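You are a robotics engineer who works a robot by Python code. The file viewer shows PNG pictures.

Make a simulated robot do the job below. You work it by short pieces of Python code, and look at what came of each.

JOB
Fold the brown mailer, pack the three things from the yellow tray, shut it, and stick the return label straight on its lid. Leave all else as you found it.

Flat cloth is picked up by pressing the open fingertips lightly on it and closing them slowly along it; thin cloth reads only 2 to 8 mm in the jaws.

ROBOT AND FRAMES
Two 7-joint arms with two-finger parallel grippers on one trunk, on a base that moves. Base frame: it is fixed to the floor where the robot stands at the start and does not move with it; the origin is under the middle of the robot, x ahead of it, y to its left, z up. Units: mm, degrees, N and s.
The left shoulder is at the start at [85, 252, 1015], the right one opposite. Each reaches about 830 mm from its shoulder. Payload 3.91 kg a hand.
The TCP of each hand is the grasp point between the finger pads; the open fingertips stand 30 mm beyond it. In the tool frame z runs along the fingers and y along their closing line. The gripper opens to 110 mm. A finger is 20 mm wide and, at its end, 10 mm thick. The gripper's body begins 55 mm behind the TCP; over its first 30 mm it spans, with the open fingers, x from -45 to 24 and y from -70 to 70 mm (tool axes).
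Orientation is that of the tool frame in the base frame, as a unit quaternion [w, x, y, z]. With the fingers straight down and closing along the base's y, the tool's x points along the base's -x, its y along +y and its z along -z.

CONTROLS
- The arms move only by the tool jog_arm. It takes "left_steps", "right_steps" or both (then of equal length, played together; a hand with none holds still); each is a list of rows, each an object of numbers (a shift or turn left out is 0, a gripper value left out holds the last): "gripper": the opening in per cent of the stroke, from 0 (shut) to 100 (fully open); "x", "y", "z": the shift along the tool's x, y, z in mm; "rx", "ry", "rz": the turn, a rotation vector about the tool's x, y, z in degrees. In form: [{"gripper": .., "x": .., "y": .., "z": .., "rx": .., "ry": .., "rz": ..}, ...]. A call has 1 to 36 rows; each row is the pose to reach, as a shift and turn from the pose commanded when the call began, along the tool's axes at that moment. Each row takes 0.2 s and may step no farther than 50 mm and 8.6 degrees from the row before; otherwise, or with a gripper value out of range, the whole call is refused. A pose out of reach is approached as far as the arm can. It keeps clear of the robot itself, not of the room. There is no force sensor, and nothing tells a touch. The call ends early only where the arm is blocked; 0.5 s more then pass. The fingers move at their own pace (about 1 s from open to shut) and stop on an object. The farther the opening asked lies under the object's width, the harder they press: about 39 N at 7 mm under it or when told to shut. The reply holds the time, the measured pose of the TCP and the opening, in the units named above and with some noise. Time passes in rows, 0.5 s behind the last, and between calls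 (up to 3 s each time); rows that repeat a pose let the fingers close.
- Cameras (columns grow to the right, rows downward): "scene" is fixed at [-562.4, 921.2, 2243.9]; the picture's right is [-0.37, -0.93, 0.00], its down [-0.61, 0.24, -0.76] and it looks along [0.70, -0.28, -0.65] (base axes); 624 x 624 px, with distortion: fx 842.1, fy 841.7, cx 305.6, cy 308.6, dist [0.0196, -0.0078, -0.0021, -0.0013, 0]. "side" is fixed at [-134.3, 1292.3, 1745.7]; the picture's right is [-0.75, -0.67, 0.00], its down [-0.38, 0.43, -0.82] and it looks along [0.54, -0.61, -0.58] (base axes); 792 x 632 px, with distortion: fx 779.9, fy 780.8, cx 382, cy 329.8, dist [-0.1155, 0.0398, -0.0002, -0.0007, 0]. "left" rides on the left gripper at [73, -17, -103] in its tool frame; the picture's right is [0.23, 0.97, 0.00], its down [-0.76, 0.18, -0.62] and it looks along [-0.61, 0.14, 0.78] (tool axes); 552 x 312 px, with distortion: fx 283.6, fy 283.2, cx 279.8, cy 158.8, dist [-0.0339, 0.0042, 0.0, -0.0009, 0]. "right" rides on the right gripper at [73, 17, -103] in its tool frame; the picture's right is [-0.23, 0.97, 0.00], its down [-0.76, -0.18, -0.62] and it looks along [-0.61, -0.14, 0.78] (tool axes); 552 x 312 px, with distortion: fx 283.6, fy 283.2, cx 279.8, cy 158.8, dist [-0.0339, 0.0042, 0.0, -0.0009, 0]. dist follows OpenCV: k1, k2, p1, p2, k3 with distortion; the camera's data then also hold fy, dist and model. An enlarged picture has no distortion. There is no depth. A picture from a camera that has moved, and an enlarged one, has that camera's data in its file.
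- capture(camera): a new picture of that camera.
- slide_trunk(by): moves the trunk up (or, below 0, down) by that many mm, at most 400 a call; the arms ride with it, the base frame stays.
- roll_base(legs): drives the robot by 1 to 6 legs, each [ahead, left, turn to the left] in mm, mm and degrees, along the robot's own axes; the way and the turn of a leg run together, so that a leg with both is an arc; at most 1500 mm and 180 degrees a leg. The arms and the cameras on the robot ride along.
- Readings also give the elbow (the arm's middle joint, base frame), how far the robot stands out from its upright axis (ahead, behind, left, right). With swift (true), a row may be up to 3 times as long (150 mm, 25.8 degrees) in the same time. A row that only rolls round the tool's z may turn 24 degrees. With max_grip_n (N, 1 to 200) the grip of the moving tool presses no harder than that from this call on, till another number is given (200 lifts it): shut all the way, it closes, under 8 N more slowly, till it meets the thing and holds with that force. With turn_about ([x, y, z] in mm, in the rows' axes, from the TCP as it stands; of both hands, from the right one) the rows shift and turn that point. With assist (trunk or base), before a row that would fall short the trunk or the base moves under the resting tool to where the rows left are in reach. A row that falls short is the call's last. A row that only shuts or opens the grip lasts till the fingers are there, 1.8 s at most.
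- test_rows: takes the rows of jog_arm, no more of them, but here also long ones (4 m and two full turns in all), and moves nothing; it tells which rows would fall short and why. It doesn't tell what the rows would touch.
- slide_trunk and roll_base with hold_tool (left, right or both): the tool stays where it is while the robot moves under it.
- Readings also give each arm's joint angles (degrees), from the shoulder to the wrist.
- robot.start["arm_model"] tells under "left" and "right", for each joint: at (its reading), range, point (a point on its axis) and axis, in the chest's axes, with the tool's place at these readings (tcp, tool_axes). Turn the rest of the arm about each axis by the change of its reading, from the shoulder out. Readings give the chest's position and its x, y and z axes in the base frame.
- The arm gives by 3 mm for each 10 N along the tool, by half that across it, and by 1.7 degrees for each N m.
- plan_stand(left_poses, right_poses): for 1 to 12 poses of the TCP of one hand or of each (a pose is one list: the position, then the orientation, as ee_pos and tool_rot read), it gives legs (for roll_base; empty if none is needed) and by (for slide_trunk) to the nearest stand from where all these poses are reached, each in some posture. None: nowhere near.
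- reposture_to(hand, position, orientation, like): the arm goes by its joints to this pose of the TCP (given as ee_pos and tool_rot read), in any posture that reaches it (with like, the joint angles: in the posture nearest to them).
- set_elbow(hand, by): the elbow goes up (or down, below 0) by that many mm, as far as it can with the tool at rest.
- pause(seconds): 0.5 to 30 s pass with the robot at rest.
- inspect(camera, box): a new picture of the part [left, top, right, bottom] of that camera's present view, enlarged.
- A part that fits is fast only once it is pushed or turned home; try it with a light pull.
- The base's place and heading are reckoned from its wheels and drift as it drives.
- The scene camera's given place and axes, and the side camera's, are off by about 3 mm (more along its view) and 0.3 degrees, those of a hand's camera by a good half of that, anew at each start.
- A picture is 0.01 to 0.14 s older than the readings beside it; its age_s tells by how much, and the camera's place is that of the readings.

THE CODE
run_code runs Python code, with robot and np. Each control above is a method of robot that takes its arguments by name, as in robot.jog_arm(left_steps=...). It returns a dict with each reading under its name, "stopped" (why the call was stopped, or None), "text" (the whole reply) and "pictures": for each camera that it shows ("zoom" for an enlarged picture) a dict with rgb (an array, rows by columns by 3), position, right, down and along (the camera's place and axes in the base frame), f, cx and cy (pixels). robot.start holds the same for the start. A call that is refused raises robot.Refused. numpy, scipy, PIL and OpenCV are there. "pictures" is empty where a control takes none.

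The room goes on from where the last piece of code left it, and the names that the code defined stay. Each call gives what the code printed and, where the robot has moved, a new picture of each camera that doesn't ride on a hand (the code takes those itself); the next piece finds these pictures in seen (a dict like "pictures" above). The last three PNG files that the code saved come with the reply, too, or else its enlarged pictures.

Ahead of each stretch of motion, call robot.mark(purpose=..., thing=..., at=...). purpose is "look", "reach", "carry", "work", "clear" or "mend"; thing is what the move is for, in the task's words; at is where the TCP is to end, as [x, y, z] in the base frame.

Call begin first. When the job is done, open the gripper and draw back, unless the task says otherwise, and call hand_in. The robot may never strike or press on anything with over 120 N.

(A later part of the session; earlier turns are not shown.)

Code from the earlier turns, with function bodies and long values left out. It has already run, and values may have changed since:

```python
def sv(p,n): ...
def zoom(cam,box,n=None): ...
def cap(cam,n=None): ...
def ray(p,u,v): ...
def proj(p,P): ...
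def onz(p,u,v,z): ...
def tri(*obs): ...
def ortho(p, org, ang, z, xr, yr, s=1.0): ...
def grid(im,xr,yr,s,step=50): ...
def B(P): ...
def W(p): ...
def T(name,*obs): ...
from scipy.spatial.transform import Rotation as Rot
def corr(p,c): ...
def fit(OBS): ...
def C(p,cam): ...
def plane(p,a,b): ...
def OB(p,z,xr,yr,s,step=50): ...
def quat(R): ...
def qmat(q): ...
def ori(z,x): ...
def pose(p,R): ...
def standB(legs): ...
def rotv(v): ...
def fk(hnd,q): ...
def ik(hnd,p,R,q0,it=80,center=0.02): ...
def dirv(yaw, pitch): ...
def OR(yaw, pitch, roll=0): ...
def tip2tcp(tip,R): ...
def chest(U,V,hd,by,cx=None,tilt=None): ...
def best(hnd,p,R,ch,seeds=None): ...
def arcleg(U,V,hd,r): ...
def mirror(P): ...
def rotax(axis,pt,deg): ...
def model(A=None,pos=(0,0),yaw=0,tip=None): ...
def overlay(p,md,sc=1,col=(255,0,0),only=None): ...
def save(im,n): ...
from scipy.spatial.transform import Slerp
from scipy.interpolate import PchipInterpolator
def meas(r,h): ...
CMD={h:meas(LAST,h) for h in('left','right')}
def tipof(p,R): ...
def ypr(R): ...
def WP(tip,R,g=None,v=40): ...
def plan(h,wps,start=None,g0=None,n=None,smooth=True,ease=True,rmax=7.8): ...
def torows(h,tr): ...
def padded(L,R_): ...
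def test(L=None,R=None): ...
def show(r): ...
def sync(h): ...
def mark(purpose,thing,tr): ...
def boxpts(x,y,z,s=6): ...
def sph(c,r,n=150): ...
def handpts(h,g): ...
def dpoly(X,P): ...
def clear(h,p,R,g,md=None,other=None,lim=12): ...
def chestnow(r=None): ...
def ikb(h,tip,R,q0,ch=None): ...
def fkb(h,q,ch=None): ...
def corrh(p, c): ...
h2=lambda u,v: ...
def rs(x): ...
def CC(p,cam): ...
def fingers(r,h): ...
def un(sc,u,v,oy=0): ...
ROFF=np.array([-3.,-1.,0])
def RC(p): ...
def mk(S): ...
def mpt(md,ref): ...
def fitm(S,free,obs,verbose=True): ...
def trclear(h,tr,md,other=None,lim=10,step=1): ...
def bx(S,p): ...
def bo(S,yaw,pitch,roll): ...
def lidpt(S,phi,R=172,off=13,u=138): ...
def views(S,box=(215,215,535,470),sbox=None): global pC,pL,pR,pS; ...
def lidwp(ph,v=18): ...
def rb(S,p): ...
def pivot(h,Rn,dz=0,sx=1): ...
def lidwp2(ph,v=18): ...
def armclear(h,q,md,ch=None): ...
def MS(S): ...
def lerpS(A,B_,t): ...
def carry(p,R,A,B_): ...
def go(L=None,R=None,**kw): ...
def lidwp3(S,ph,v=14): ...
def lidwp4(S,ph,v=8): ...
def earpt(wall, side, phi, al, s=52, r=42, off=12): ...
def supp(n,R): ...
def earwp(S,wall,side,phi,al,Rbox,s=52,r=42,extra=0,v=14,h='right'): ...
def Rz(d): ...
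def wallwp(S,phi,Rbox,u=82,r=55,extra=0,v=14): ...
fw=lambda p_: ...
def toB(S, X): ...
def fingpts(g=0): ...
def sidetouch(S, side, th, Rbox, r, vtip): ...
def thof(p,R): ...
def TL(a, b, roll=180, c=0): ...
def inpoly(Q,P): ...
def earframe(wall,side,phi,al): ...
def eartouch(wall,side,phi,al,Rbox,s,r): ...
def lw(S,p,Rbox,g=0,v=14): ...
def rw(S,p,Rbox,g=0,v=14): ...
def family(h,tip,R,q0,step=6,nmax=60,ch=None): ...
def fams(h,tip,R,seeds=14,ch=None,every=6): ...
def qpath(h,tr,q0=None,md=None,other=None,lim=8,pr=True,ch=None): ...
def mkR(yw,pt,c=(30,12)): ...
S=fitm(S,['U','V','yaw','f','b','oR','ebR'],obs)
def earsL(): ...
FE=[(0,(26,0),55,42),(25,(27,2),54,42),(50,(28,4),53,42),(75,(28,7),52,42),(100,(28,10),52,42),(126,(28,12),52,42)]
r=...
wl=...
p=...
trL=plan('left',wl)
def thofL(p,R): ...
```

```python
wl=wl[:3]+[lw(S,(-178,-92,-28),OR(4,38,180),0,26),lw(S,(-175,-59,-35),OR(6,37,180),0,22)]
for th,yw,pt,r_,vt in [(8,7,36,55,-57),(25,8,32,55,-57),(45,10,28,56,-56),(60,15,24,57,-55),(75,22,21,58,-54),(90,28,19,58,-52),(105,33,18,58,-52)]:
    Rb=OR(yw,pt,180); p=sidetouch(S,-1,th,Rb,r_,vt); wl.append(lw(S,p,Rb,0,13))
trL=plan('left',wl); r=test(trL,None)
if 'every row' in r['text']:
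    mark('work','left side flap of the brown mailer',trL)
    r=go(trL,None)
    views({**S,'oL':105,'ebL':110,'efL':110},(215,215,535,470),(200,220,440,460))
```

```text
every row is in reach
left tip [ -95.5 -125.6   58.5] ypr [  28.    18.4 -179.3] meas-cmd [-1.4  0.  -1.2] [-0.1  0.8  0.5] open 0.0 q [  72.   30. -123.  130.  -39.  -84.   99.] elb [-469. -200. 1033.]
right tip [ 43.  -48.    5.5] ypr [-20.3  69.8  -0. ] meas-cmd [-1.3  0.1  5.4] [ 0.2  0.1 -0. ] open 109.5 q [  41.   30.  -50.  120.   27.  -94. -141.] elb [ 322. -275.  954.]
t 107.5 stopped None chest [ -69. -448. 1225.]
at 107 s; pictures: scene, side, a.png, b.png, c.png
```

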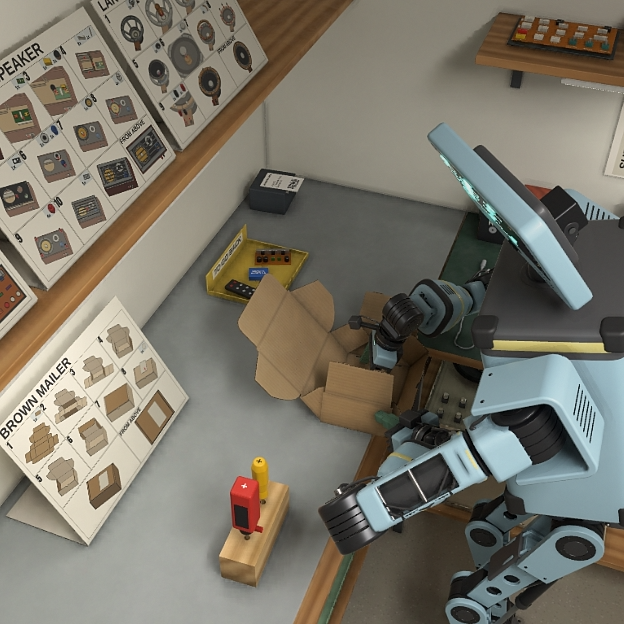

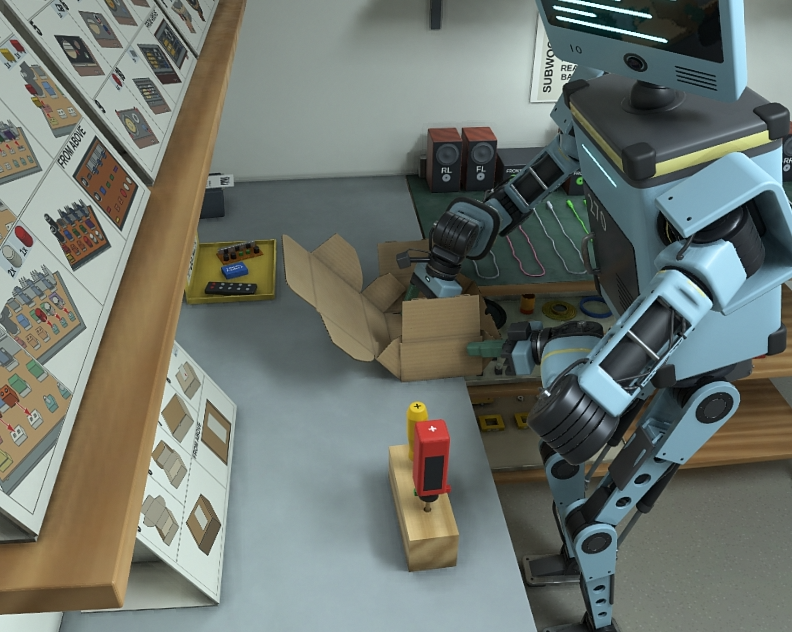

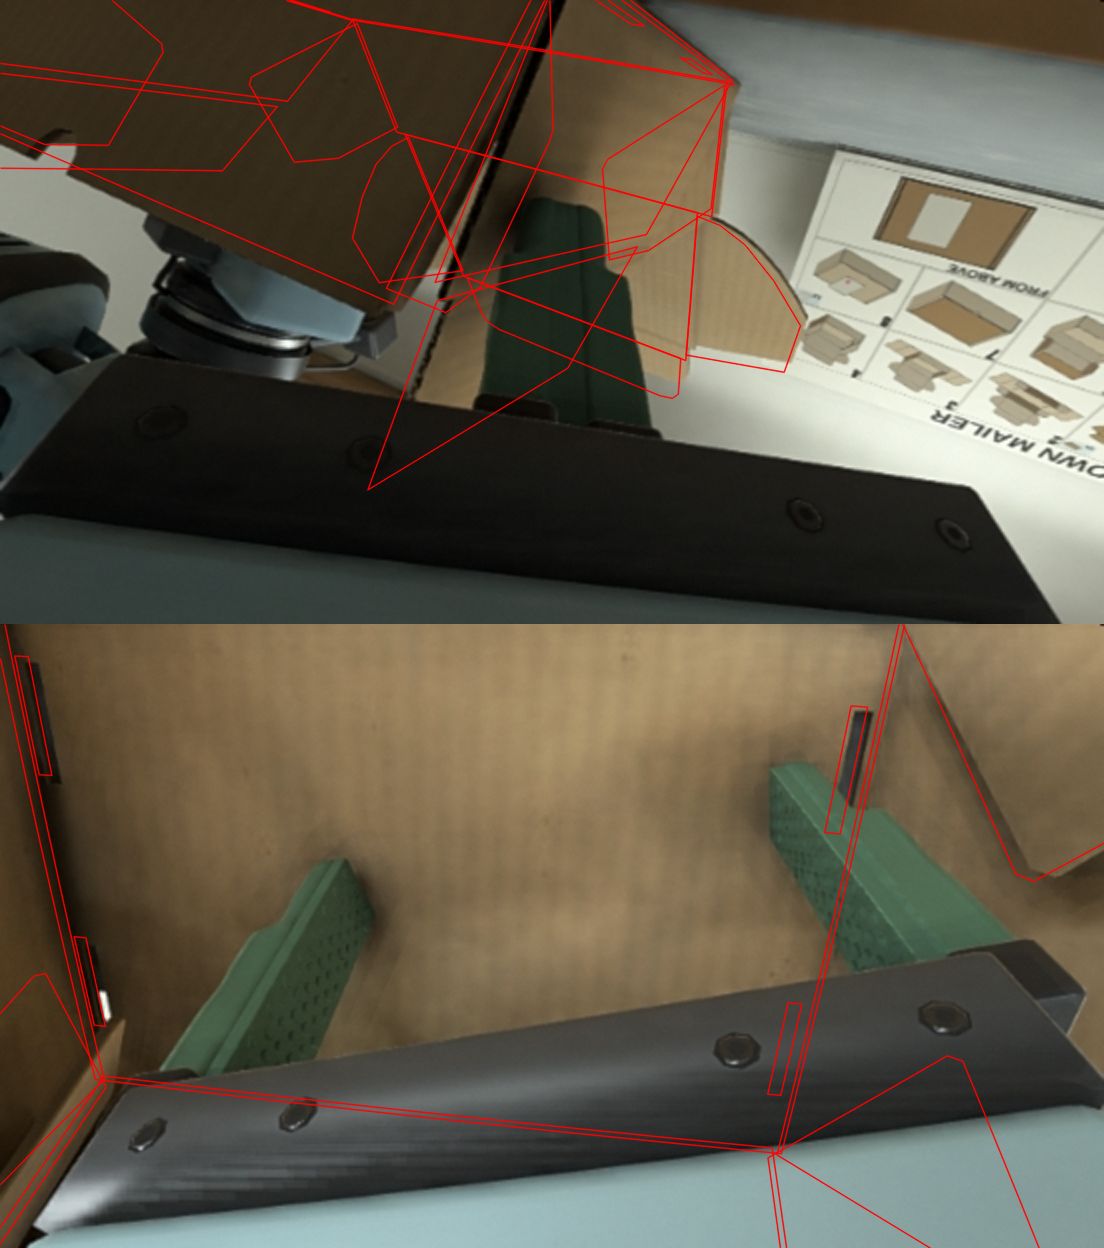

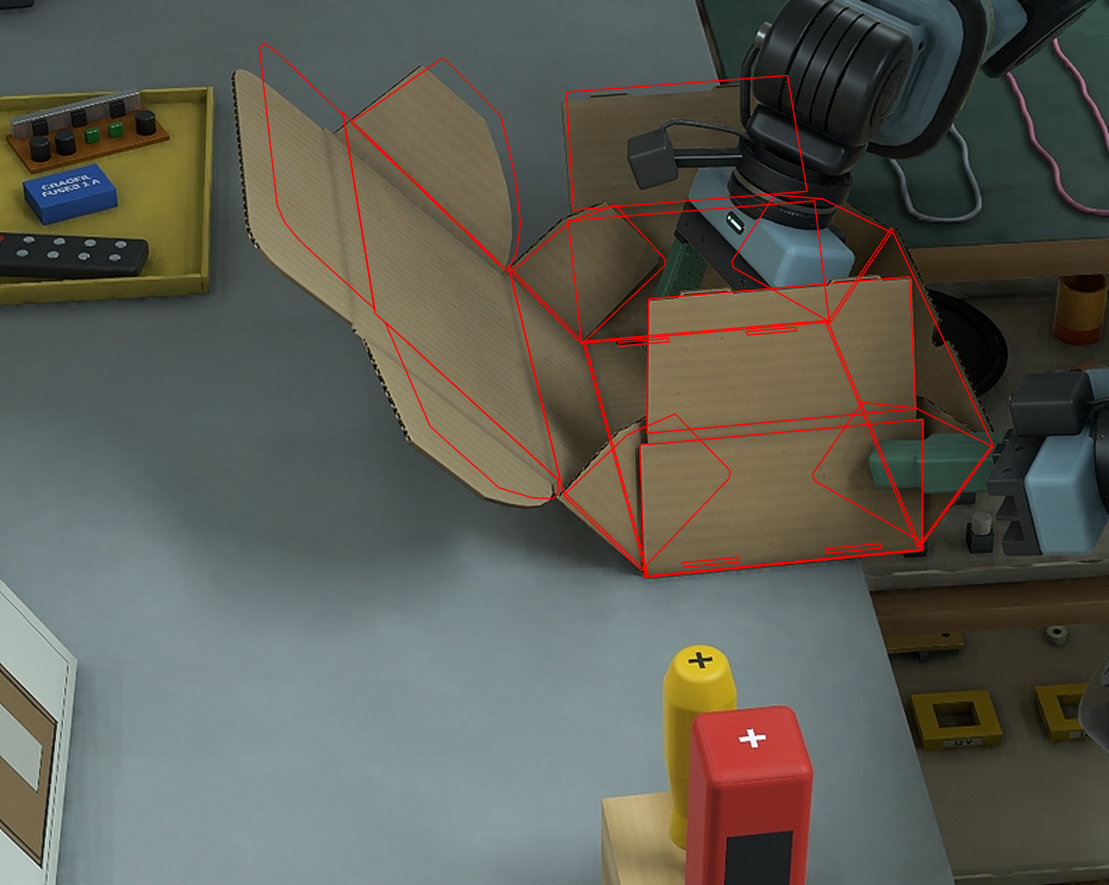

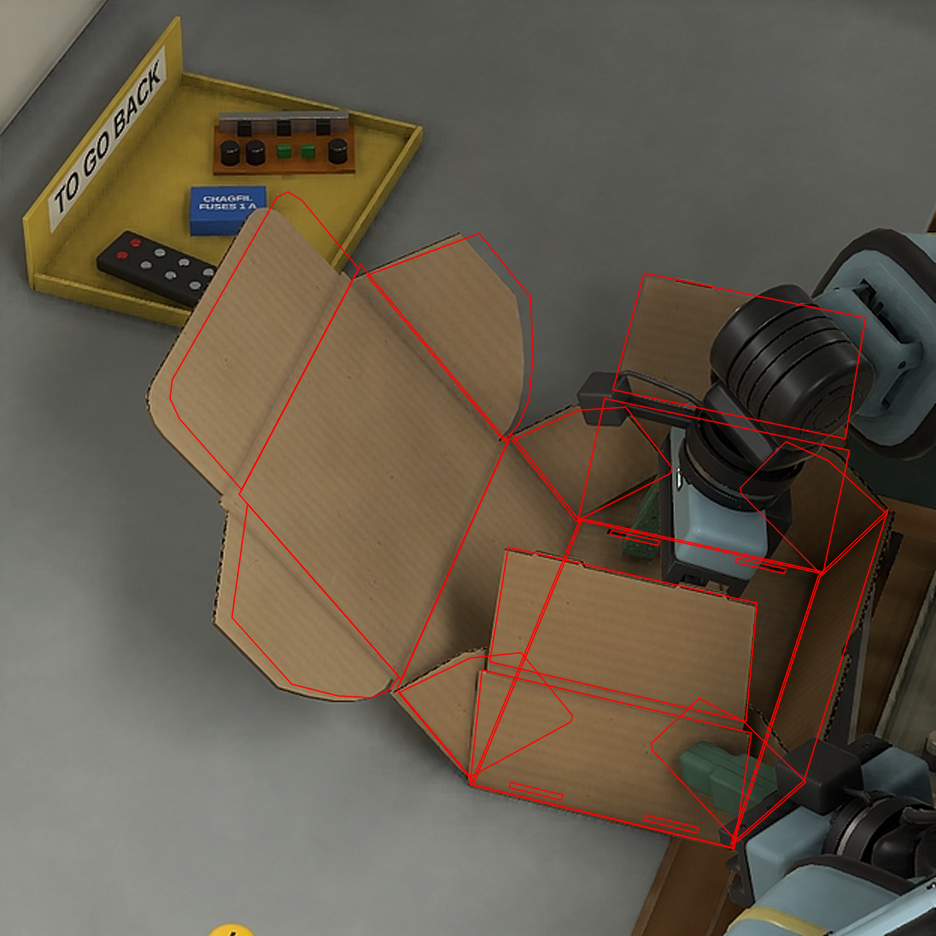

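```python
S.update(b=49,f=60,oL=47,oR=45,ebL=75,efL=72,efR=72,ebR=75)
def Rx(a): return rotv(np.array([np.radians(a),0,0]))
def frontpinch(phi,u=12,r=26,lam=28,back=0):
    # box-frame tip and orientation of the left hand gripping the front wall
    l=np.radians(lam); z=np.array([np.sin(l),0,-np.cos(l)]); x=np.array([-np.cos(l),0,-np.sin(l)]); R=np.stack([x,np.cross(z,x),z],1)
    M=Rx(90-phi); return np.array([0,-77,1.5])+M@(np.array([u,0,r])-back*z),M@R
def hook(phi,u,r,pitch,roll=8,gap=0):
    # right hand, open, pointing -U; back finger's inner face behind the back wall; r = height of that fingertip along the wall
    R=Rx(-roll)@OR(-90,pitch,0); y=R[:,1]*np.sign(R[1,1])
    X=np.vstack([boxpts((-9.5,9.5),(0,0.1),(-(113-u)/np.cos(np.radians(pitch)),-1),2.)])@R.T
    f=np.array([u,1.5+gap-X[:,1].min(),r]); M=Rx(-(90-phi))
    return np.array([0,77,1.5])+M@(f-55*y),M@R
S1={**S,'U':18,'V':-20,'yaw':0,'f':90,'efL':86,'efR':86}
wl=[]
for th,yw,pt,r_,vt in [(85,28,19,60,-52),(62,20,24,66,-58)]:
    Rb=OR(yw,pt,180); wl.append(lw(S,sidetouch(S,-1,th,Rb,r_,vt),Rb,0,16))
p0,R0=frontpinch(60,back=75); p1,R1=frontpinch(60)
def mixR(A,Bm,t): return Slerp([0,1],Rot.from_matrix([A,Bm]))(t).as_matrix()
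Ra=OR(16,26,180)
wl+=[lw(S,(-182,-88,62),Ra,0,22),lw(S,(-160,-105,100),mixR(Ra,R0,.3),10,35),lw(S,(-85,-125,108),mixR(Ra,R0,.7),30,40),lw(S,p0,R0,35,40),lw(S,p1,R1,35,24)]
trL=plan('left',wl)
pw,Rw=hook(65,175,190,38)
wr=[rw(S,(36,12,40),OR(-18,68,0),100,24),rw(S,(55,14,120),OR(-40,55,0),100,42),rw(S,(125,25,170),OR(-70,42,0),100,42),rw(S,(185,60,180),Rw,100,40)]
trR=[(*CMD['right'],100)]*3+plan('right',wr)
print(len(trL),len(trR)); md=mk(S)
qL=qpath('left',trL,md=md,other=trR); qR=qpath('right',trR,md=md); test(trL,trR)
```

```text
19 18
0 [-102. -126.   60.] [  71.   30. -122.  131.  -39.  -85.  100.]  [-473. -203. 1033.] {'fing-efL': 0, 'body-iL': 7} {}
1 [-120. -128.   60.] [  70.   31. -122.  132.  -39.  -88.   99.]  [-479. -210. 1029.] {'fing-efL': 0, 'fing-oL': 4, 'fing-iL': 8} {}
2 [-137. -133.   54.] [  68.   32. -120.  134.  -36.  -93.   99.]  [-481. -217. 1023.] {'fing-oL': 0, 'fing-iL': 0} {}
3 [-152. -145.   54.] [  66.   32. -120.  136.  -35.  -98.   99.]  [-484. -225. 1017.] {'fing-oL': 0, 'fing-iL': 0} {}
4 [-163. -165.   61.] [  64.   32. -121.  139.  -37. -103.   97.]  [-484. -233. 1009.] {} {}
5 [-160. -173.   72.] [  66.   33. -122.  143.  -35. -103.   92.]  [-486. -226. 1018.] {} {}
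6 [-152. -178.   88.] [  70.   32. -123.  144.  -31. -102.   85.] ERR [-484. -213. 1030.] {} {}
7 [-142. -182.   99.] [  73.   31. -123.  144.  -26. -102.   79.] ERR [-478. -199. 1042.] {} {}
8 [-129. -186.  103.] [  76.   29. -123.  144.  -21. -100.   74.] ERR [-469. -187. 1052.] {} {}
9 [-110. -191.  105.] [  78.   26. -121.  144.  -15. -100.   69.] ERR [-451. -173. 1059.] {} {}
10 [ -89. -194.  107.] [  81.   22. -119.  144.   -8.  -99.   64.] ERR [-429. -158. 1067.] {} {}
11 [ -68. -197.  108.] [  83.   18. -117.  144.   -0.  -97.   59.] ERR [-407. -145. 1077.] {} {}
12 [ -48. -196.  106.] [  86.   15. -115.  144.    7.  -94.   54.] ERR [-388. -134. 1090.] {} {}
13 [ -25. -194.   97.] [  88.   11. -114.  140.   13.  -90.   49.]  [-368. -126. 1102.] {} {}
14 [  -6. -191.   85.] [  90.    8. -113.  136.   19.  -85.   43.]  [-350. -120. 1114.] {} {}
15 [   7. -186.   72.] [  90.    6. -114.  132.   20.  -83.   41.]  [-340. -119. 1113.] {} {}
16 [  19. -176.   55.] [  89.    5. -115.  127.   19.  -80.   40.]  [-334. -121. 1106.] {} {}
17 [  28. -162.   35.] [  88.    5. -116.  122.   18.  -76.   40.]  [-331. -124. 1099.] {} {}
18 [  31. -154.   24.] [  87.    5. -116.  120.   17.  -73.   39.]  [-331. -125. 1095.] {} {}
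0 [ 44. -48.   0.] [  41.   30.  -50.  119.   26.  -93. -142.]  [ 324. -279.  953.] {'fing-bench': -3, 'fing-base': 0} {}
1 [ 44. -48.   0.] [  41.   30.  -50.  119.   26.  -93. -142.]  [ 324. -279.  953.] {'fing-bench': -3, 'fing-base': 0} {}
2 [ 44. -48.   0.] [  41.   30.  -50.  119.   26.  -93. -142.]  [ 324. -279.  953.] {'fing-bench': -3, 'fing-base': 0} {}
3 [ 44. -50.  12.] [  41.   30.  -49.  121.   27.  -94. -142.]  [ 325. -277.  955.] {'fing-base': 6} {}
4 [ 44. -52.  36.] [  42.   31.  -48.  124.   29.  -97. -142.]  [ 328. -272.  960.] {} {}
5 [ 46. -52.  62.] [  43.   34.  -47.  128.   32.  -94. -146.]  [ 344. -271.  970.] {} {}
6 [ 51. -51.  89.] [  44.   38.  -44.  132.   37.  -90. -151.]  [ 366. -273.  983.] {} {}
7 [ 59. -49. 112.] [  44.   42.  -40.  134.   44.  -85. -158.]  [ 389. -279.  999.] {} {}
8 [ 69. -47. 129.] [  43.   47.  -36.  134.   52.  -78. -166.]  [ 411. -289. 1016.] {} {}
9 [ 85. -44. 144.] [  50.   59.  -43.  133.   64.  -64. -172.] ERR [ 453. -292. 1073.] {} {}
10 [104. -40. 157.] [  57.   67.  -49.  129.   79.  -53. -172.] ERR [ 476. -302. 1115.] {} {}
11 [122. -35. 167.] [  56.   69.  -47.  124.   93.  -52. -172.] ERR [ 484. -313. 1126.] {} {}
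12 [137. -30. 171.] [  50.   67.  -38.  117.  103.  -59. -172.] ERR [ 478. -313. 1110.] {} {}
13 [150. -24. 174.] [  47.   58.  -26.  109.  105.  -76. -172.] ERR [ 454. -298. 1071.] {} {}
14 [163. -16. 177.] [  47.   47.  -17.  100.  103.  -94. -172.] ERR [ 416. -274. 1033.] {} {}
15 [174.  -8. 179.] [  50.   37.  -11.   89.  100. -109. -172.] ERR [ 376. -245. 1014.] {} {}
16 [184.   2. 180.] [  56.   31.   -8.   77.   99. -115. -172.] ERR [ 347. -215. 1016.] {} {}
17 [189.   7. 180.] [  60.   30.   -9.   67.  100. -115. -172.] ERR [ 337. -197. 1027.] {} {}
left hand would fall short: row 7, 8, 9, 10, 11, 12, 13 (row 7: the arm would meet the robot's body; short by 21.0 mm and 9.0 degrees; another posture of the arm reaches the last pose; with assist the robot looks for a place from which the rows are in reach)
right hand would fall short: row 11, 12, 13, 14, 15, 16, 17, 18, 19 (row 11: joint 7 at its end (1 is at the shoulder); short by 13.0 mm and 4.0 degrees; another posture of the arm reaches the last pose; with assist the robot looks for a place from which the rows are in reach)
at 107 s; pictures: scene, side
```

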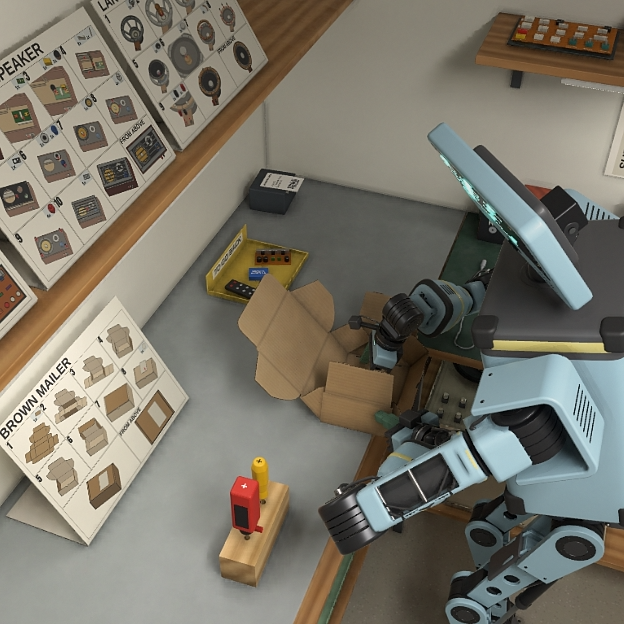

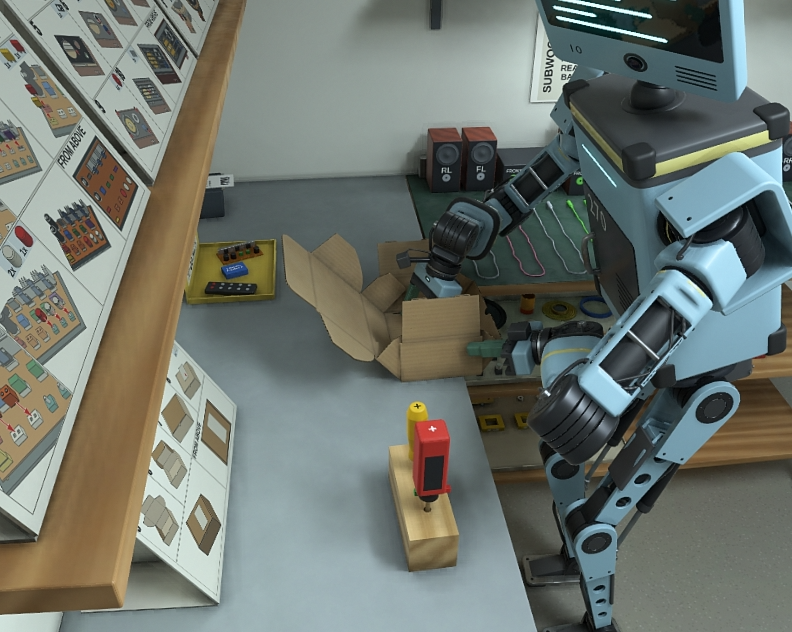

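```python
S2={**S,'U':17,'V':-20,'yaw':0}
pw,Rw=hook(49,165,175,36); print(pw.round(),rb(S2,pw).round())
F=fams('right',rb(S2,pw),Rw,10,every=5)
for phi,u,r_,pt in[(49,92,68,33),(88,75,62,20)]:
    p,R=hook(phi,u,r_,pt); print('hook',phi,p.round()); fams('right',rb(S2,p),R,8,every=6)
```

```text
[165. 162. 170.] [179. 141. 170.]
hook 49 [92. 87. 93.]
 family
    [  97.   21. -143.   32.   17.   97.  -77.] [ 275. -110. 1145.]
    [  92.   25. -117.   32.   -6.   97.  -70.] [ 290. -120. 1128.]
    [ 85.  26. -91.  32. -28.  99. -63.] [ 296. -130. 1106.]
    [ 78.  25. -65.  32. -50. 103. -58.] [ 291. -138. 1083.]
    [ 73.  21. -38.  32. -73. 109. -55.] [ 277. -143. 1063.]
    [ 70.  16. -17.  32. -93. 115. -54.] [ 260. -144. 1052.]
hook 88 [75. 28. 73.]
 family
    [ 109.   -9.  144.   82.   98.  105. -155.] [ 137.  -92. 1207.]
    [ 104.  -15.  134.   82.  108.  113. -153.] [ 108.  -99. 1182.]
 family
    [ 110.   41. -146.   82.   27.   56. -131.] [ 380. -153. 1209.]
    [  99.   49. -125.   82.    6.   52. -117.] [ 410. -183. 1170.]
    [  85.   53. -102.   82.  -13.   53. -104.] [ 423. -210. 1130.]
    [ 69.  53. -78.  82. -31.  57. -92.] [ 424. -234. 1087.]
    [ 54.  48. -54.  82. -48.  64. -82.] [ 411. -257. 1040.]
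    [ 42.  39. -30.  82. -65.  76. -74.] [ 375. -278.  989.]
    [ 37.  25.  -8.  82. -83.  91. -70.] [ 313. -287.  944.]
    [  37.    9.   11.   82. -102.  108.  -71.] [ 234. -279.  922.]
    [  38.    4.   18.   82. -109.  114.  -72.] [ 208. -273.  922.]
at 107 s; pictures: none, as the robot has not moved
```

```python
def openpts(g=100):
    o=g*1.1/2
    f=lambda s:np.vstack([boxpts((-9.5,9.5),(s*o,s*(o+9.5)),(5,29),1.5),boxpts((-10,10),(s*o,s*(o+15)),(-55,5),2.)])-np.array([0,0,30])
    return f(1),f(-1)
def hookR(pitch,roll,yaw=-90):
    R=OR(yaw,pitch,0); Ra=R@rotv(np.array([0,0,np.radians(roll)])); Rb_=R@rotv(np.array([0,0,-np.radians(roll)]))
    fy=lambda Q:(Q[:,1]*np.sign(Q[1,1]))[2]   # height of back finger rel. to centre
    return Ra if fy(Ra)<fy(Rb_) else Rb_
def hook(phi,u,r,pitch,roll,gap=0,yaw=-90):
    R=hookR(pitch,roll,yaw); sg=np.sign(R[1,1]); y=R[:,1]*sg
    f=np.radians(phi); rh=np.array([0,np.cos(f),np.sin(f)]); n=np.array([0,np.sin(f),-np.cos(f)])
    X=openpts()[0 if sg>0 else 1]@R.T-55*y; m=X[:,0]+u<113; i=np.argmin(np.where(m,X@n,1e9))
    tipb=np.array([u,77,1.5])+r*rh+(1.5+gap-X[i]@n)*n
    return tipb-55*y,R,(round(X[i,0]+u),round(r+X[i]@rh))
S2={**S,'U':17,'V':-27,'yaw':0}
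ph,Rh,c=hook(49,88,55,25,45,6); print(ph.round(),c)
pw=ph-75*Rh[:,2]+np.array([0,-22,22]); print(pw.round())
F=fams('right',rb(S2,pw),Rh,8,every=5)
```

```text
[72. 86. 68.] (113, 57)
[140.  64. 122.]
 family
    [ 118.   -1.  146.   82.   88.  100. -116.] [ 187.  -91. 1262.]
    [ 109.  -10.  129.   82.  104.  114. -114.] [ 138.  -91. 1217.]
    [ 109.  -10.  129.   82.  104.  114. -114.] [ 138.  -91. 1217.]
 family
    [ 117.   50. -144.   82.   13.   56.  -82.] [ 418. -187. 1239.]
    [ 107.   56. -125.   82.   -3.   56.  -70.] [ 438. -208. 1205.]
    [  94.   59. -105.   82.  -18.   57.  -61.] [ 447. -225. 1170.]
    [ 80.  59. -83.  82. -30.  60. -52.] [ 449. -240. 1136.]
    [ 66.  57. -62.  82. -43.  65. -45.] [ 443. -253. 1098.]
    [ 54.  51. -41.  82. -56.  73. -38.] [ 426. -263. 1056.]
    [ 46.  42. -21.  82. -70.  83. -32.] [ 393. -269. 1010.]
    [ 42.  29.  -3.  82. -85.  97. -29.] [ 340. -266.  970.]
    [  43.   16.   13.   82. -101.  111.  -30.] [ 276. -251.  949.]
    [  44.   13.   16.   82. -104.  114.  -31.] [ 263. -246.  948.]
at 107 s; pictures: none, as the robot has not moved
```

```python
def jwps(h,qs,g,n=6,v=45,ch=None):
    out=[]
    Q=PchipInterpolator(np.arange(len(qs)),np.array(qs,float))
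    for t in np.linspace(0,len(qs)-1,n*(len(qs)-1)+1)[1:]:
        p,R,_=fkb(h,Q(t),ch); out.append((p,R,g,v))
    return out
# drag
p,R=CMD['right']; tp=tipof(p,R)-ROFF
def carried(tp,R,S,Sn):
    return bx(Sn,toB(S,tp)[0]),Rz(Sn['yaw']-S['yaw'])@R
tp2,R2=carried(tp,R,S,S2); print(tp.round(1),tp2.round(1))
wdrag=[WP(tp2+ROFF,R2,100,9)]
tD=plan('right',wdrag); qD=qpath('right',tD,pr=False); print(len(tD),qD.round())
wA=[rw(S2,(36,10,45),OR(-18,64,0),100,26),rw(S2,(50,8,112),OR(-24,44,0),100,42)]
tA=plan('right',wA,start=tD[-1][:2]); qA=qpath('right',tA,q0=qD,pr=False); print(qA.round())
qW=[q for q,e in F[1]][24]; print(qW.round())
best=None
for j in [(44,54,-45,118),(46,56,-48,112),(50,56,-50,110)]:
    qM=[*j,-8,0,-104]; p,R,pts=fkb('right',qM); print(j,tipof(p,R).round(),np.round(ypr(R)),pts[3].round())
```

```text
[ 47.3 -47.3   0.1] [ 53.5 -11.3   0.1]
6 [  43.   28.  -48.  113.   27.  -92. -141.]
[  37.   41.  -42.  136.   20.  -78. -142.]
[ 56.  53. -45.  82. -53.  71. -39.]
(44, 54, -45, 118) [ 49.  58. 248.] [-50.  -5.  11.] [ 436. -299. 1040.]
(46, 56, -48, 112) [ 84.  89. 209.] [-46.   1.  10.] [ 443. -298. 1051.]
(50, 56, -50, 110) [ 89. 105. 220.] [-45.   0.   8.] [ 442. -287. 1059.]
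at 107 s; pictures: none, as the robot has not moved
```

```python
qM=[46,57,-49,116,-10,0,-101]
wS=jwps('right',[qA,qM,qW],100,n=8)
wS[-1]=rw(S2,pw,Rh,100,45)
tS=plan('right',wA+wS,start=tD[-1][:2],rmax=8.0)
trR=[(*CMD['right'],100)]*3+tD+tS
wl=[]
for th,yw,pt,r_,vt in [(85,28,19,60,-52),(62,24,22,66,-56)]:
    Rb=OR(yw,pt,180); wl.append(lw(S,sidetouch(S,-1,th,Rb,r_,vt),Rb,0,16))
Ra=OR(24,28,180); p0,R0=frontpinch(60,back=72)
wl+=[lw(S,(-186,-66,58),Ra,0,8),lw(S,(-186,-70,72),mixR(Ra,R0,.15),0,6),lw(S2,(-160,-108,100),mixR(Ra,R0,.4),10,25),lw(S2,(-95,-112,108),mixR(Ra,R0,.75),30,30),lw(S2,p0,R0,35,25)]
trL=plan('left',wl); print(len(trL),len(trR))
mdf=lambda i:mk(lerpS(S,S2,float(np.clip((i-2)/6,0,1))))
qL=qpath('left',trL,md=mdf,other=trR); qR=qpath('right',trR,md=mdf,lim=15); test(trL,trR)
```

```text
20 29
0 [-102. -126.   60.] [  71.   30. -122.  131.  -39.  -85.  100.]  [-473. -203. 1033.] {'fing-efL': 0, 'body-iL': 7} {}
1 [-119. -128.   60.] [  70.   31. -122.  132.  -39.  -88.  100.]  [-479. -209. 1030.] {'fing-efL': 0, 'fing-oL': 4, 'fing-iL': 8} {}
2 [-136. -131.   55.] [  70.   33. -122.  133.  -38.  -89.  100.]  [-489. -216. 1030.] {'fing-oL': 0, 'fing-iL': 1} {}
3 [-147. -135.   53.] [  69.   35. -122.  135.  -37.  -90.  100.]  [-496. -220. 1032.] {'fing-oL': 0, 'fing-iL': 1} {}
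4 [-157. -139.   54.] [  70.   37. -123.  137.  -36.  -89.  100.]  [-505. -223. 1038.] {'fing-oL': 1, 'fing-iL': 1} {}
5 [-164. -142.   55.] [  71.   38. -123.  138.  -35.  -89.   99.]  [-513. -225. 1044.] {} {}
6 [-168. -145.   57.] [  71.   39. -123.  140.  -33.  -89.   98.]  [-517. -225. 1048.] {} {}
7 [-168. -147.   60.] [  73.   40. -123.  141.  -31.  -88.   96.]  [-519. -223. 1054.] {} {}
8 [-168. -149.   66.] [  75.   40. -124.  143.  -30.  -87.   93.]  [-523. -219. 1063.] {} {}
9 [-168. -149.   72.] [  78.   41. -125.  144.  -28.  -86.   90.]  [-526. -215. 1074.] {} {}
10 [-163. -145.   82.] [  83.   42. -126.  144.  -23.  -81.   85.] ERR [-532. -206. 1097.] {} {}
11 [-153. -138.   94.] [  89.   41. -126.  144.  -17.  -77.   79.] ERR [-530. -193. 1121.] {} {}
12 [-141. -135.  101.] [  94.   40. -126.  144.  -11.  -73.   74.] ERR [-522. -180. 1141.] {} {}
13 [-124. -136.  104.] [  98.   36. -126.  144.   -5.  -72.   69.] ERR [-503. -162. 1157.] {} {}
14 [-103. -137.  107.] [ 101.   30. -125.  144.    2.  -71.   65.] ERR [-477. -143. 1173.] {} {}
15 [ -82. -139.  108.] [ 104.   25. -124.  143.    9.  -70.   61.]  [-447. -127. 1190.] {} {}
16 [ -61. -141.  106.] [ 106.   20. -124.  140.   14.  -69.   58.]  [-418. -116. 1201.] {} {}
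17 [ -39. -144.   98.] [ 107.   14. -123.  137.   18.  -68.   55.]  [-389. -108. 1207.] {} {}
18 [ -16. -147.   86.] [ 108.    9. -123.  133.   22.  -66.   51.]  [-357. -103. 1209.] {} {}
19 [  -5. -149.   79.] [ 108.    6. -123.  130.   23.  -65.   50.]  [-341. -102. 1210.] {} {}
0 [ 44. -48.   0.] [  41.   30.  -50.  119.   26.  -93. -142.]  [ 324. -279.  953.] {'fing-bench': -3, 'fing-base': 0} {}
1 [ 44. -48.   0.] [  41.   30.  -50.  119.   26.  -93. -142.]  [ 324. -279.  953.] {'fing-bench': -3, 'fing-base': 0} {}
2 [ 44. -48.   0.] [  41.   30.  -50.  119.   26.  -93. -142.]  [ 324. -279.  953.] {'fing-bench': -3, 'fing-base': 0} {}
3 [ 45. -45.   0.] [  41.   29.  -50.  119.   27.  -93. -142.]  [ 322. -278.  953.] {'fing-bench': -3, 'fing-base': 0} {}
4 [ 46. -37.   0.] [  41.   29.  -49.  117.   27.  -93. -141.]  [ 320. -275.  954.] {'fing-bench': -3, 'fing-base': 0} {}
5 [ 47. -30.   0.] [  42.   29.  -49.  116.   27.  -93. -141.]  [ 318. -271.  954.] {'fing-bench': -3, 'fing-base': 0} {}
6 [ 49. -23.   0.] [  43.   28.  -48.  115.   27.  -92. -141.]  [ 316. -268.  955.] {'fing-bench': -3, 'fing-base': 0} {}
7 [ 50. -16.   0.] [  43.   28.  -48.  114.   27.  -92. -141.]  [ 314. -265.  956.] {'fing-bench': -3, 'fing-base': 0} {}
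8 [ 50. -12.   0.] [  43.   28.  -48.  113.   27.  -92. -141.]  [ 313. -264.  956.] {'fing-bench': -3, 'fing-base': 0} {}
9 [ 50. -14.  13.] [  43.   28.  -48.  116.   27.  -93. -141.]  [ 317. -265.  958.] {'fing-bench': 9, 'fing-base': 6} {}
10 [ 50. -18.  39.] [  43.   30.  -47.  121.   26.  -93. -140.]  [ 325. -265.  962.] {} {}
11 [ 53. -19.  66.] [  42.   33.  -46.  127.   24.  -90. -141.]  [ 342. -275.  966.] {} {}
12 [ 60. -20.  93.] [  40.   37.  -44.  133.   22.  -84. -141.]  [ 365. -290.  974.] {} {}
13 [ 64. -19. 114.] [  36.   41.  -42.  136.   19.  -77. -141.]  [ 384. -307.  979.] {} {}
14 [ 64.   7. 128.] [  35.   42.  -39.  134.   16.  -67. -141.]  [ 388. -314.  979.] {} {}
15 [ 66.  28. 144.] [  33.   43.  -37.  131.   15.  -56. -141.]  [ 393. -322.  980.] {} {}
16 [ 69.  46. 162.] [  32.   44.  -34.  129.   15.  -45. -141.]  [ 398. -328.  983.] {} {}
17 [ 70.  59. 181.] [  31.   46.  -33.  126.   17.  -33. -142.]  [ 406. -330.  990.] {} {}
18 [ 70.  66. 198.] [  33.   49.  -34.  122.   22.  -21. -143.]  [ 418. -326. 1004.] {} {}
19 [ 68.  67. 213.] [  40.   54.  -41.  118.   29.   -8. -144.]  [ 436. -312. 1032.] {} {}
20 [ 64.  63. 223.] [  52.   59.  -57.  114.   35.    5. -142.]  [ 453. -291. 1074.] {} {}
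21 [ 63.  57. 223.] [  68.   62.  -75.  110.   30.   18. -132.]  [ 460. -270. 1114.] {} {}
22 [ 69.  50. 215.] [  80.   63.  -88.  105.   22.   27. -119.]  [ 461. -256. 1140.] {} {}
23 [ 80.  45. 200.] [  88.   62.  -98.  100.   14.   34. -107.]  [ 459. -246. 1157.] {} {}
24 [ 94.  42. 182.] [  93.   61. -104.   96.    8.   41.  -96.]  [ 456. -238. 1170.] {} {}
25 [110.  39. 163.] [  98.   60. -110.   92.    2.   46.  -87.]  [ 452. -230. 1180.] {'fing-dR': 6} {}
26 [127.  38. 146.] [ 101.   59. -115.   88.   -2.   50.  -79.]  [ 448. -223. 1188.] {'fing-dR': 4, 'body-iR': 9} {}
27 [145.  36. 130.] [ 104.   57. -119.   84.   -5.   54.  -72.]  [ 443. -216. 1195.] {'body-iR': 8} {}
28 [154.  36. 122.] [ 105.   57. -121.   82.   -6.   56.  -68.]  [ 440. -212. 1198.] {'body-iR': 6} {}
left hand would fall short: row 11, 12, 13, 14, 15, 16 (row 11: joint 4 at its end (1 is at the shoulder); short by 14.0 mm and 7.0 degrees; another posture of the arm reaches the last pose; with assist the robot looks for a place from which the rows are in reach)
at 107 s; pictures: scene, side
```

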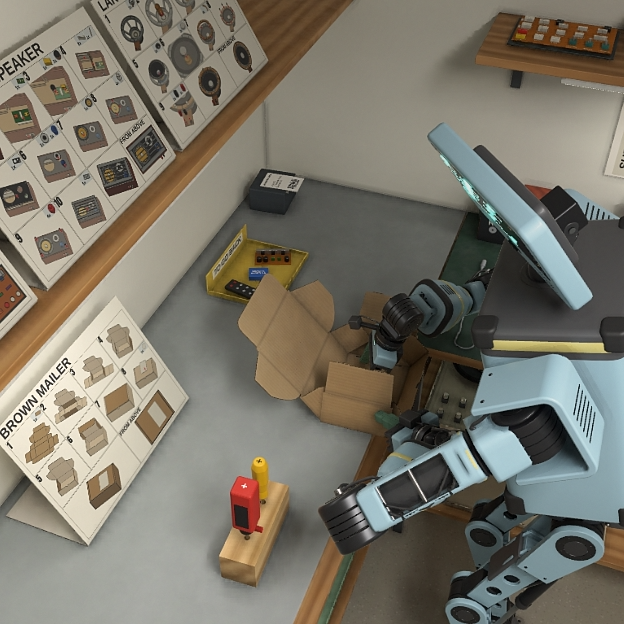

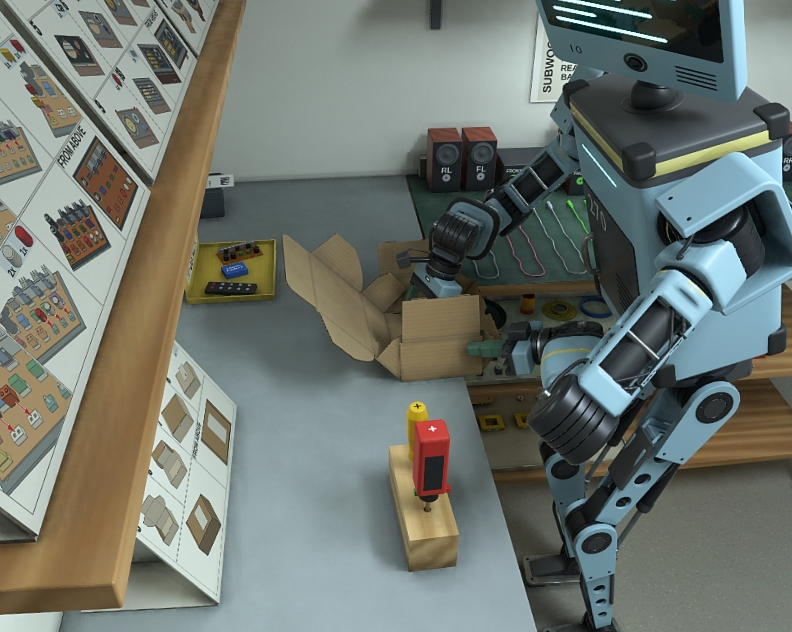

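```python
pw=ph-85*Rh[:,2]+np.array([0,-38,34])
qW=[q for q,e in family('right',rb(S2,pw),Rh,[60,55,-50,88,-50,68,-42])]; qW=min(qW,key=lambda q:abs(q[0]-56)); print(pw.round(),qW.round())
qM=[44,57,-46,120,-10,0,-101]
wS=jwps('right',[qA,qM,qW],100,n=8); wS[-1]=rw(S2,pw,Rh,100,45)
tS=plan('right',wA+wS,start=tD[-1][:2],rmax=8.0)
trR=[(*CMD['right'],100)]*3+tD+tS
wl=[]
for th,yw,pt,r_,vt in [(85,28,19,60,-52),(62,22,21,66,-56)]:
    Rb=OR(yw,pt,180); wl.append(lw(S,sidetouch(S,-1,th,Rb,r_,vt),Rb,0,16))
Ra=OR(16,22,180); p0,R0=frontpinch(60,back=72)
wl+=[lw(S,(-182,-62,56),Ra,0,7),lw(S,(-180,-62,72),OR(12,22,180),0,6),lw(S2,(-150,-92,102),OR(8,24,176),0,25),lw(S2,(-85,-80,112),mixR(OR(8,24,176),R0,.35),20,30),lw(S2,(-35,-98,100),mixR(OR(8,24,176),R0,.8),35,25),lw(S2,p0,R0,35,15)]
trL=plan('left',wl); print(len(trL),len(trR))
qL=qpath('left',trL,md=mdf,other=trR); qR=qpath('right',trR[12:],q0=qA,md=mk(S2),lim=20); test(trL,trR)
```

```text
[149.  48. 138.] [ 55.  57. -45.  87. -50.  70. -38.]
23 30
0 [-103. -126.   60.] [  71.   30. -122.  131.  -39.  -85.  100.]  [-473. -203. 1033.] {'fing-efL': 0, 'body-iL': 7} {}
1 [-120. -128.   60.] [  70.   31. -122.  132.  -39.  -88.  100.]  [-479. -210. 1029.] {'fing-efL': 0, 'fing-oL': 3, 'fing-iL': 7} {}
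2 [-138. -132.   54.] [  68.   33. -122.  133.  -39.  -91.  100.]  [-485. -218. 1025.] {'fing-oL': 1, 'fing-iL': 0} {}
3 [-149. -135.   53.] [  67.   33. -121.  134.  -39.  -94.  100.]  [-488. -224. 1022.] {'fing-oL': 1, 'fing-iL': 1} {}
4 [-158. -139.   54.] [  66.   34. -121.  135.  -39.  -96.  100.]  [-491. -228. 1020.] {'fing-oL': 1, 'fing-iL': 2} {}
5 [-164. -141.   55.] [  66.   34. -121.  135.  -39.  -98.  100.]  [-491. -230. 1017.] {} {}
6 [-165. -141.   58.] [  65.   33. -120.  135.  -39. -100.  100.]  [-486. -231. 1013.] {} {}
7 [-164. -141.   63.] [  64.   32. -119.  136.  -38. -102.   99.]  [-482. -230. 1010.] {} {}
8 [-163. -141.   70.] [  64.   31. -117.  137.  -37. -105.   98.]  [-476. -228. 1007.] {} {}
9 [-155. -134.   84.] [  65.   30. -114.  138.  -34. -106.   97.]  [-469. -222. 1009.] {} {}
10 [-136. -120.  101.] [  66.   27. -109.  138.  -28. -107.   96.]  [-452. -210. 1010.] {} {}
11 [-119. -115.  106.] [  69.   26. -109.  138.  -24. -104.   92.]  [-446. -198. 1019.] {} {}
12 [-102. -111.  109.] [  72.   24. -109.  137.  -20. -101.   87.]  [-440. -185. 1032.] {} {}
13 [ -84. -108.  111.] [  75.   23. -109.  137.  -15.  -98.   82.]  [-433. -173. 1045.] {} {}
14 [ -70. -107.  112.] [  78.   22. -110.  136.  -11.  -94.   77.]  [-428. -162. 1059.] {} {}
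15 [ -58. -108.  112.] [  81.   21. -110.  136.   -6.  -90.   72.]  [-424. -152. 1074.] {} {}
16 [ -47. -110.  110.] [  85.   20. -111.  135.   -1.  -87.   68.]  [-419. -144. 1089.] {} {}
17 [ -37. -114.  108.] [  88.   19. -112.  135.    3.  -83.   63.]  [-413. -135. 1104.] {} {}
18 [ -28. -118.  105.] [  91.   18. -112.  134.    8.  -80.   58.]  [-406. -128. 1120.] {} {}
19 [ -20. -124.  101.] [  94.   16. -113.  133.   13.  -76.   52.]  [-398. -121. 1136.] {} {}
20 [ -13. -131.   95.] [  97.   15. -114.  132.   18.  -73.   47.]  [-387. -115. 1150.] {} {}
21 [  -7. -142.   85.] [  99.   12. -116.  131.   22.  -70.   42.]  [-374. -111. 1161.] {} {}
22 [  -5. -149.   79.] [ 100.   11. -117.  130.   23.  -69.   40.]  [-367. -109. 1165.] {} {}
0 [ 60. -20.  91.] [  40.   37.  -44.  132.   22.  -84. -141.]  [ 365. -289.  973.] {} {}
1 [ 64. -20. 114.] [  37.   41.  -42.  136.   19.  -77. -141.]  [ 383. -306.  980.] {} {}
2 [ 62.   2. 131.] [  35.   42.  -40.  135.   17.  -68. -141.]  [ 387. -313.  980.] {} {}
3 [ 62.  20. 150.] [  33.   43.  -37.  133.   15.  -59. -140.]  [ 392. -321.  980.] {} {}
4 [ 63.  36. 171.] [  32.   43.  -34.  132.   14.  -48. -140.]  [ 397. -327.  982.] {} {}
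5 [ 63.  47. 192.] [  31.   45.  -32.  129.   15.  -37. -140.]  [ 403. -331.  986.] {} {}
6 [ 63.  53. 212.] [  32.   47.  -32.  127.   19.  -26. -141.]  [ 413. -330.  996.] {} {}
7 [ 60.  53. 229.] [  35.   51.  -35.  124.   24.  -15. -142.]  [ 427. -323. 1015.] {} {}
8 [ 55.  48. 243.] [  42.   56.  -43.  121.   30.   -3. -142.]  [ 444. -309. 1045.] {} {}
9 [ 50.  40. 250.] [  55.   61.  -59.  117.   32.   10. -138.]  [ 458. -290. 1085.] {} {}
10 [ 50.  32. 248.] [  69.   64.  -75.  113.   26.   20. -127.]  [ 464. -273. 1120.] {} {}
11 [ 57.  26. 236.] [  79.   64.  -87.  109.   18.   29. -114.]  [ 465. -262. 1143.] {} {}
12 [ 70.  22. 218.] [  87.   64.  -95.  104.   10.   35. -102.]  [ 464. -254. 1159.] {} {}
13 [ 87.  21. 199.] [  92.   64. -101.  100.    4.   41.  -92.]  [ 463. -248. 1171.] {} {}
14 [106.  20. 180.] [  97.   63. -107.   96.   -1.   46.  -83.]  [ 462. -244. 1181.] {} {}
15 [128.  20. 162.] [ 100.   62. -111.   92.   -6.   50.  -75.]  [ 460. -239. 1189.] {} {}
16 [151.  20. 146.] [ 103.   62. -115.   89.  -10.   54.  -68.]  [ 458. -236. 1196.] {'body-iR': 13} {}
17 [163.  20. 138.] [ 105.   61. -117.   87.  -11.   56.  -64.]  [ 457. -234. 1200.] {'fing-iR': 12} {}
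every row is in reach
at 107 s; pictures: scene, side
```

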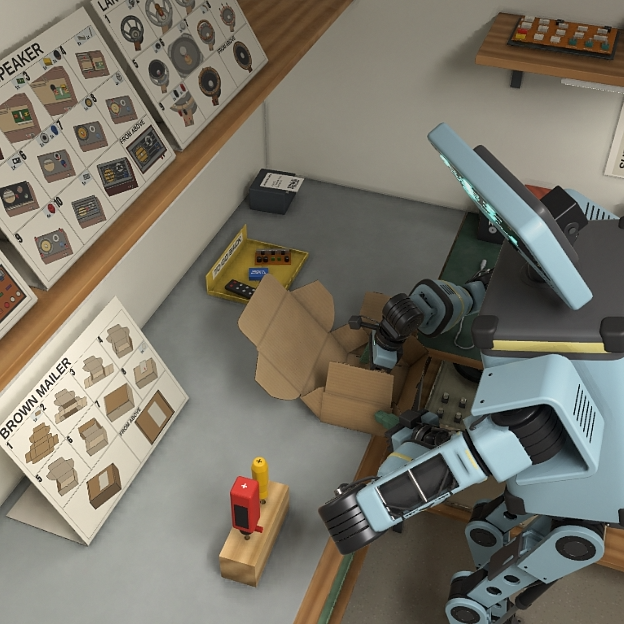

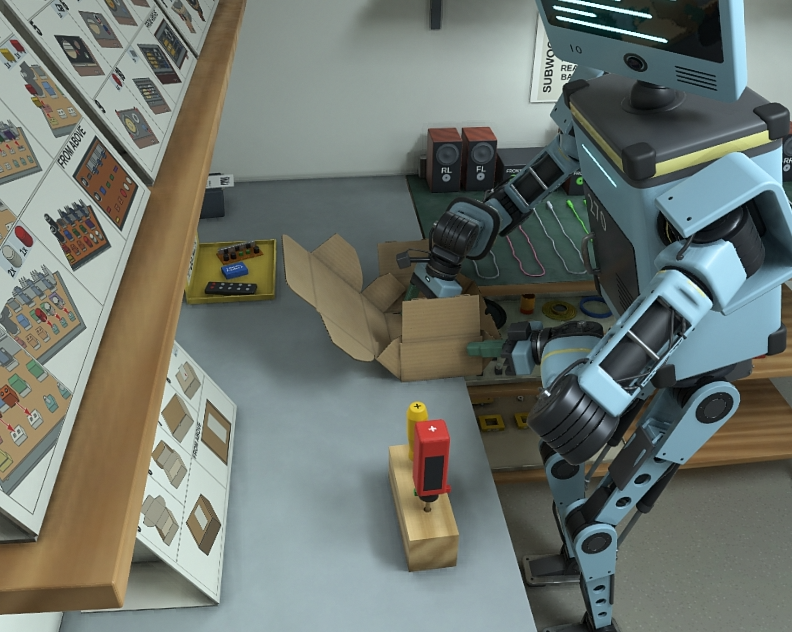

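```python
mark('carry','brown mailer (slide it back onto the bench)',trR[:9])
r=go(trL[:9],trR[:9])
views(S2,(215,215,535,470),(200,220,440,460))
```

```text
left tip [-160.4 -141.6   70.6] ypr [   7.7   21.8 -179.8] meas-cmd [ 2.8 -0.7  0.4] [0.2 0.2 0.2] open 0.0 q [  58.   33. -111.  137.  -40. -102.   93.] elb [-480. -251.  990.]
right tip [ 48.6 -14.6   5. ] ypr [-15.9  70.3  -0.1] meas-cmd [-1.9 -2.1  4.9] [-0.3 -0.1 -0.2] open 109.5 q [  44.   28.  -48.  114.   28.  -94. -140.] elb [ 312. -259.  959.]
t 110.4 stopped None chest [ -70. -449. 1224.]
at 110 s; pictures: scene, side, a.png, b.png, c.png
```

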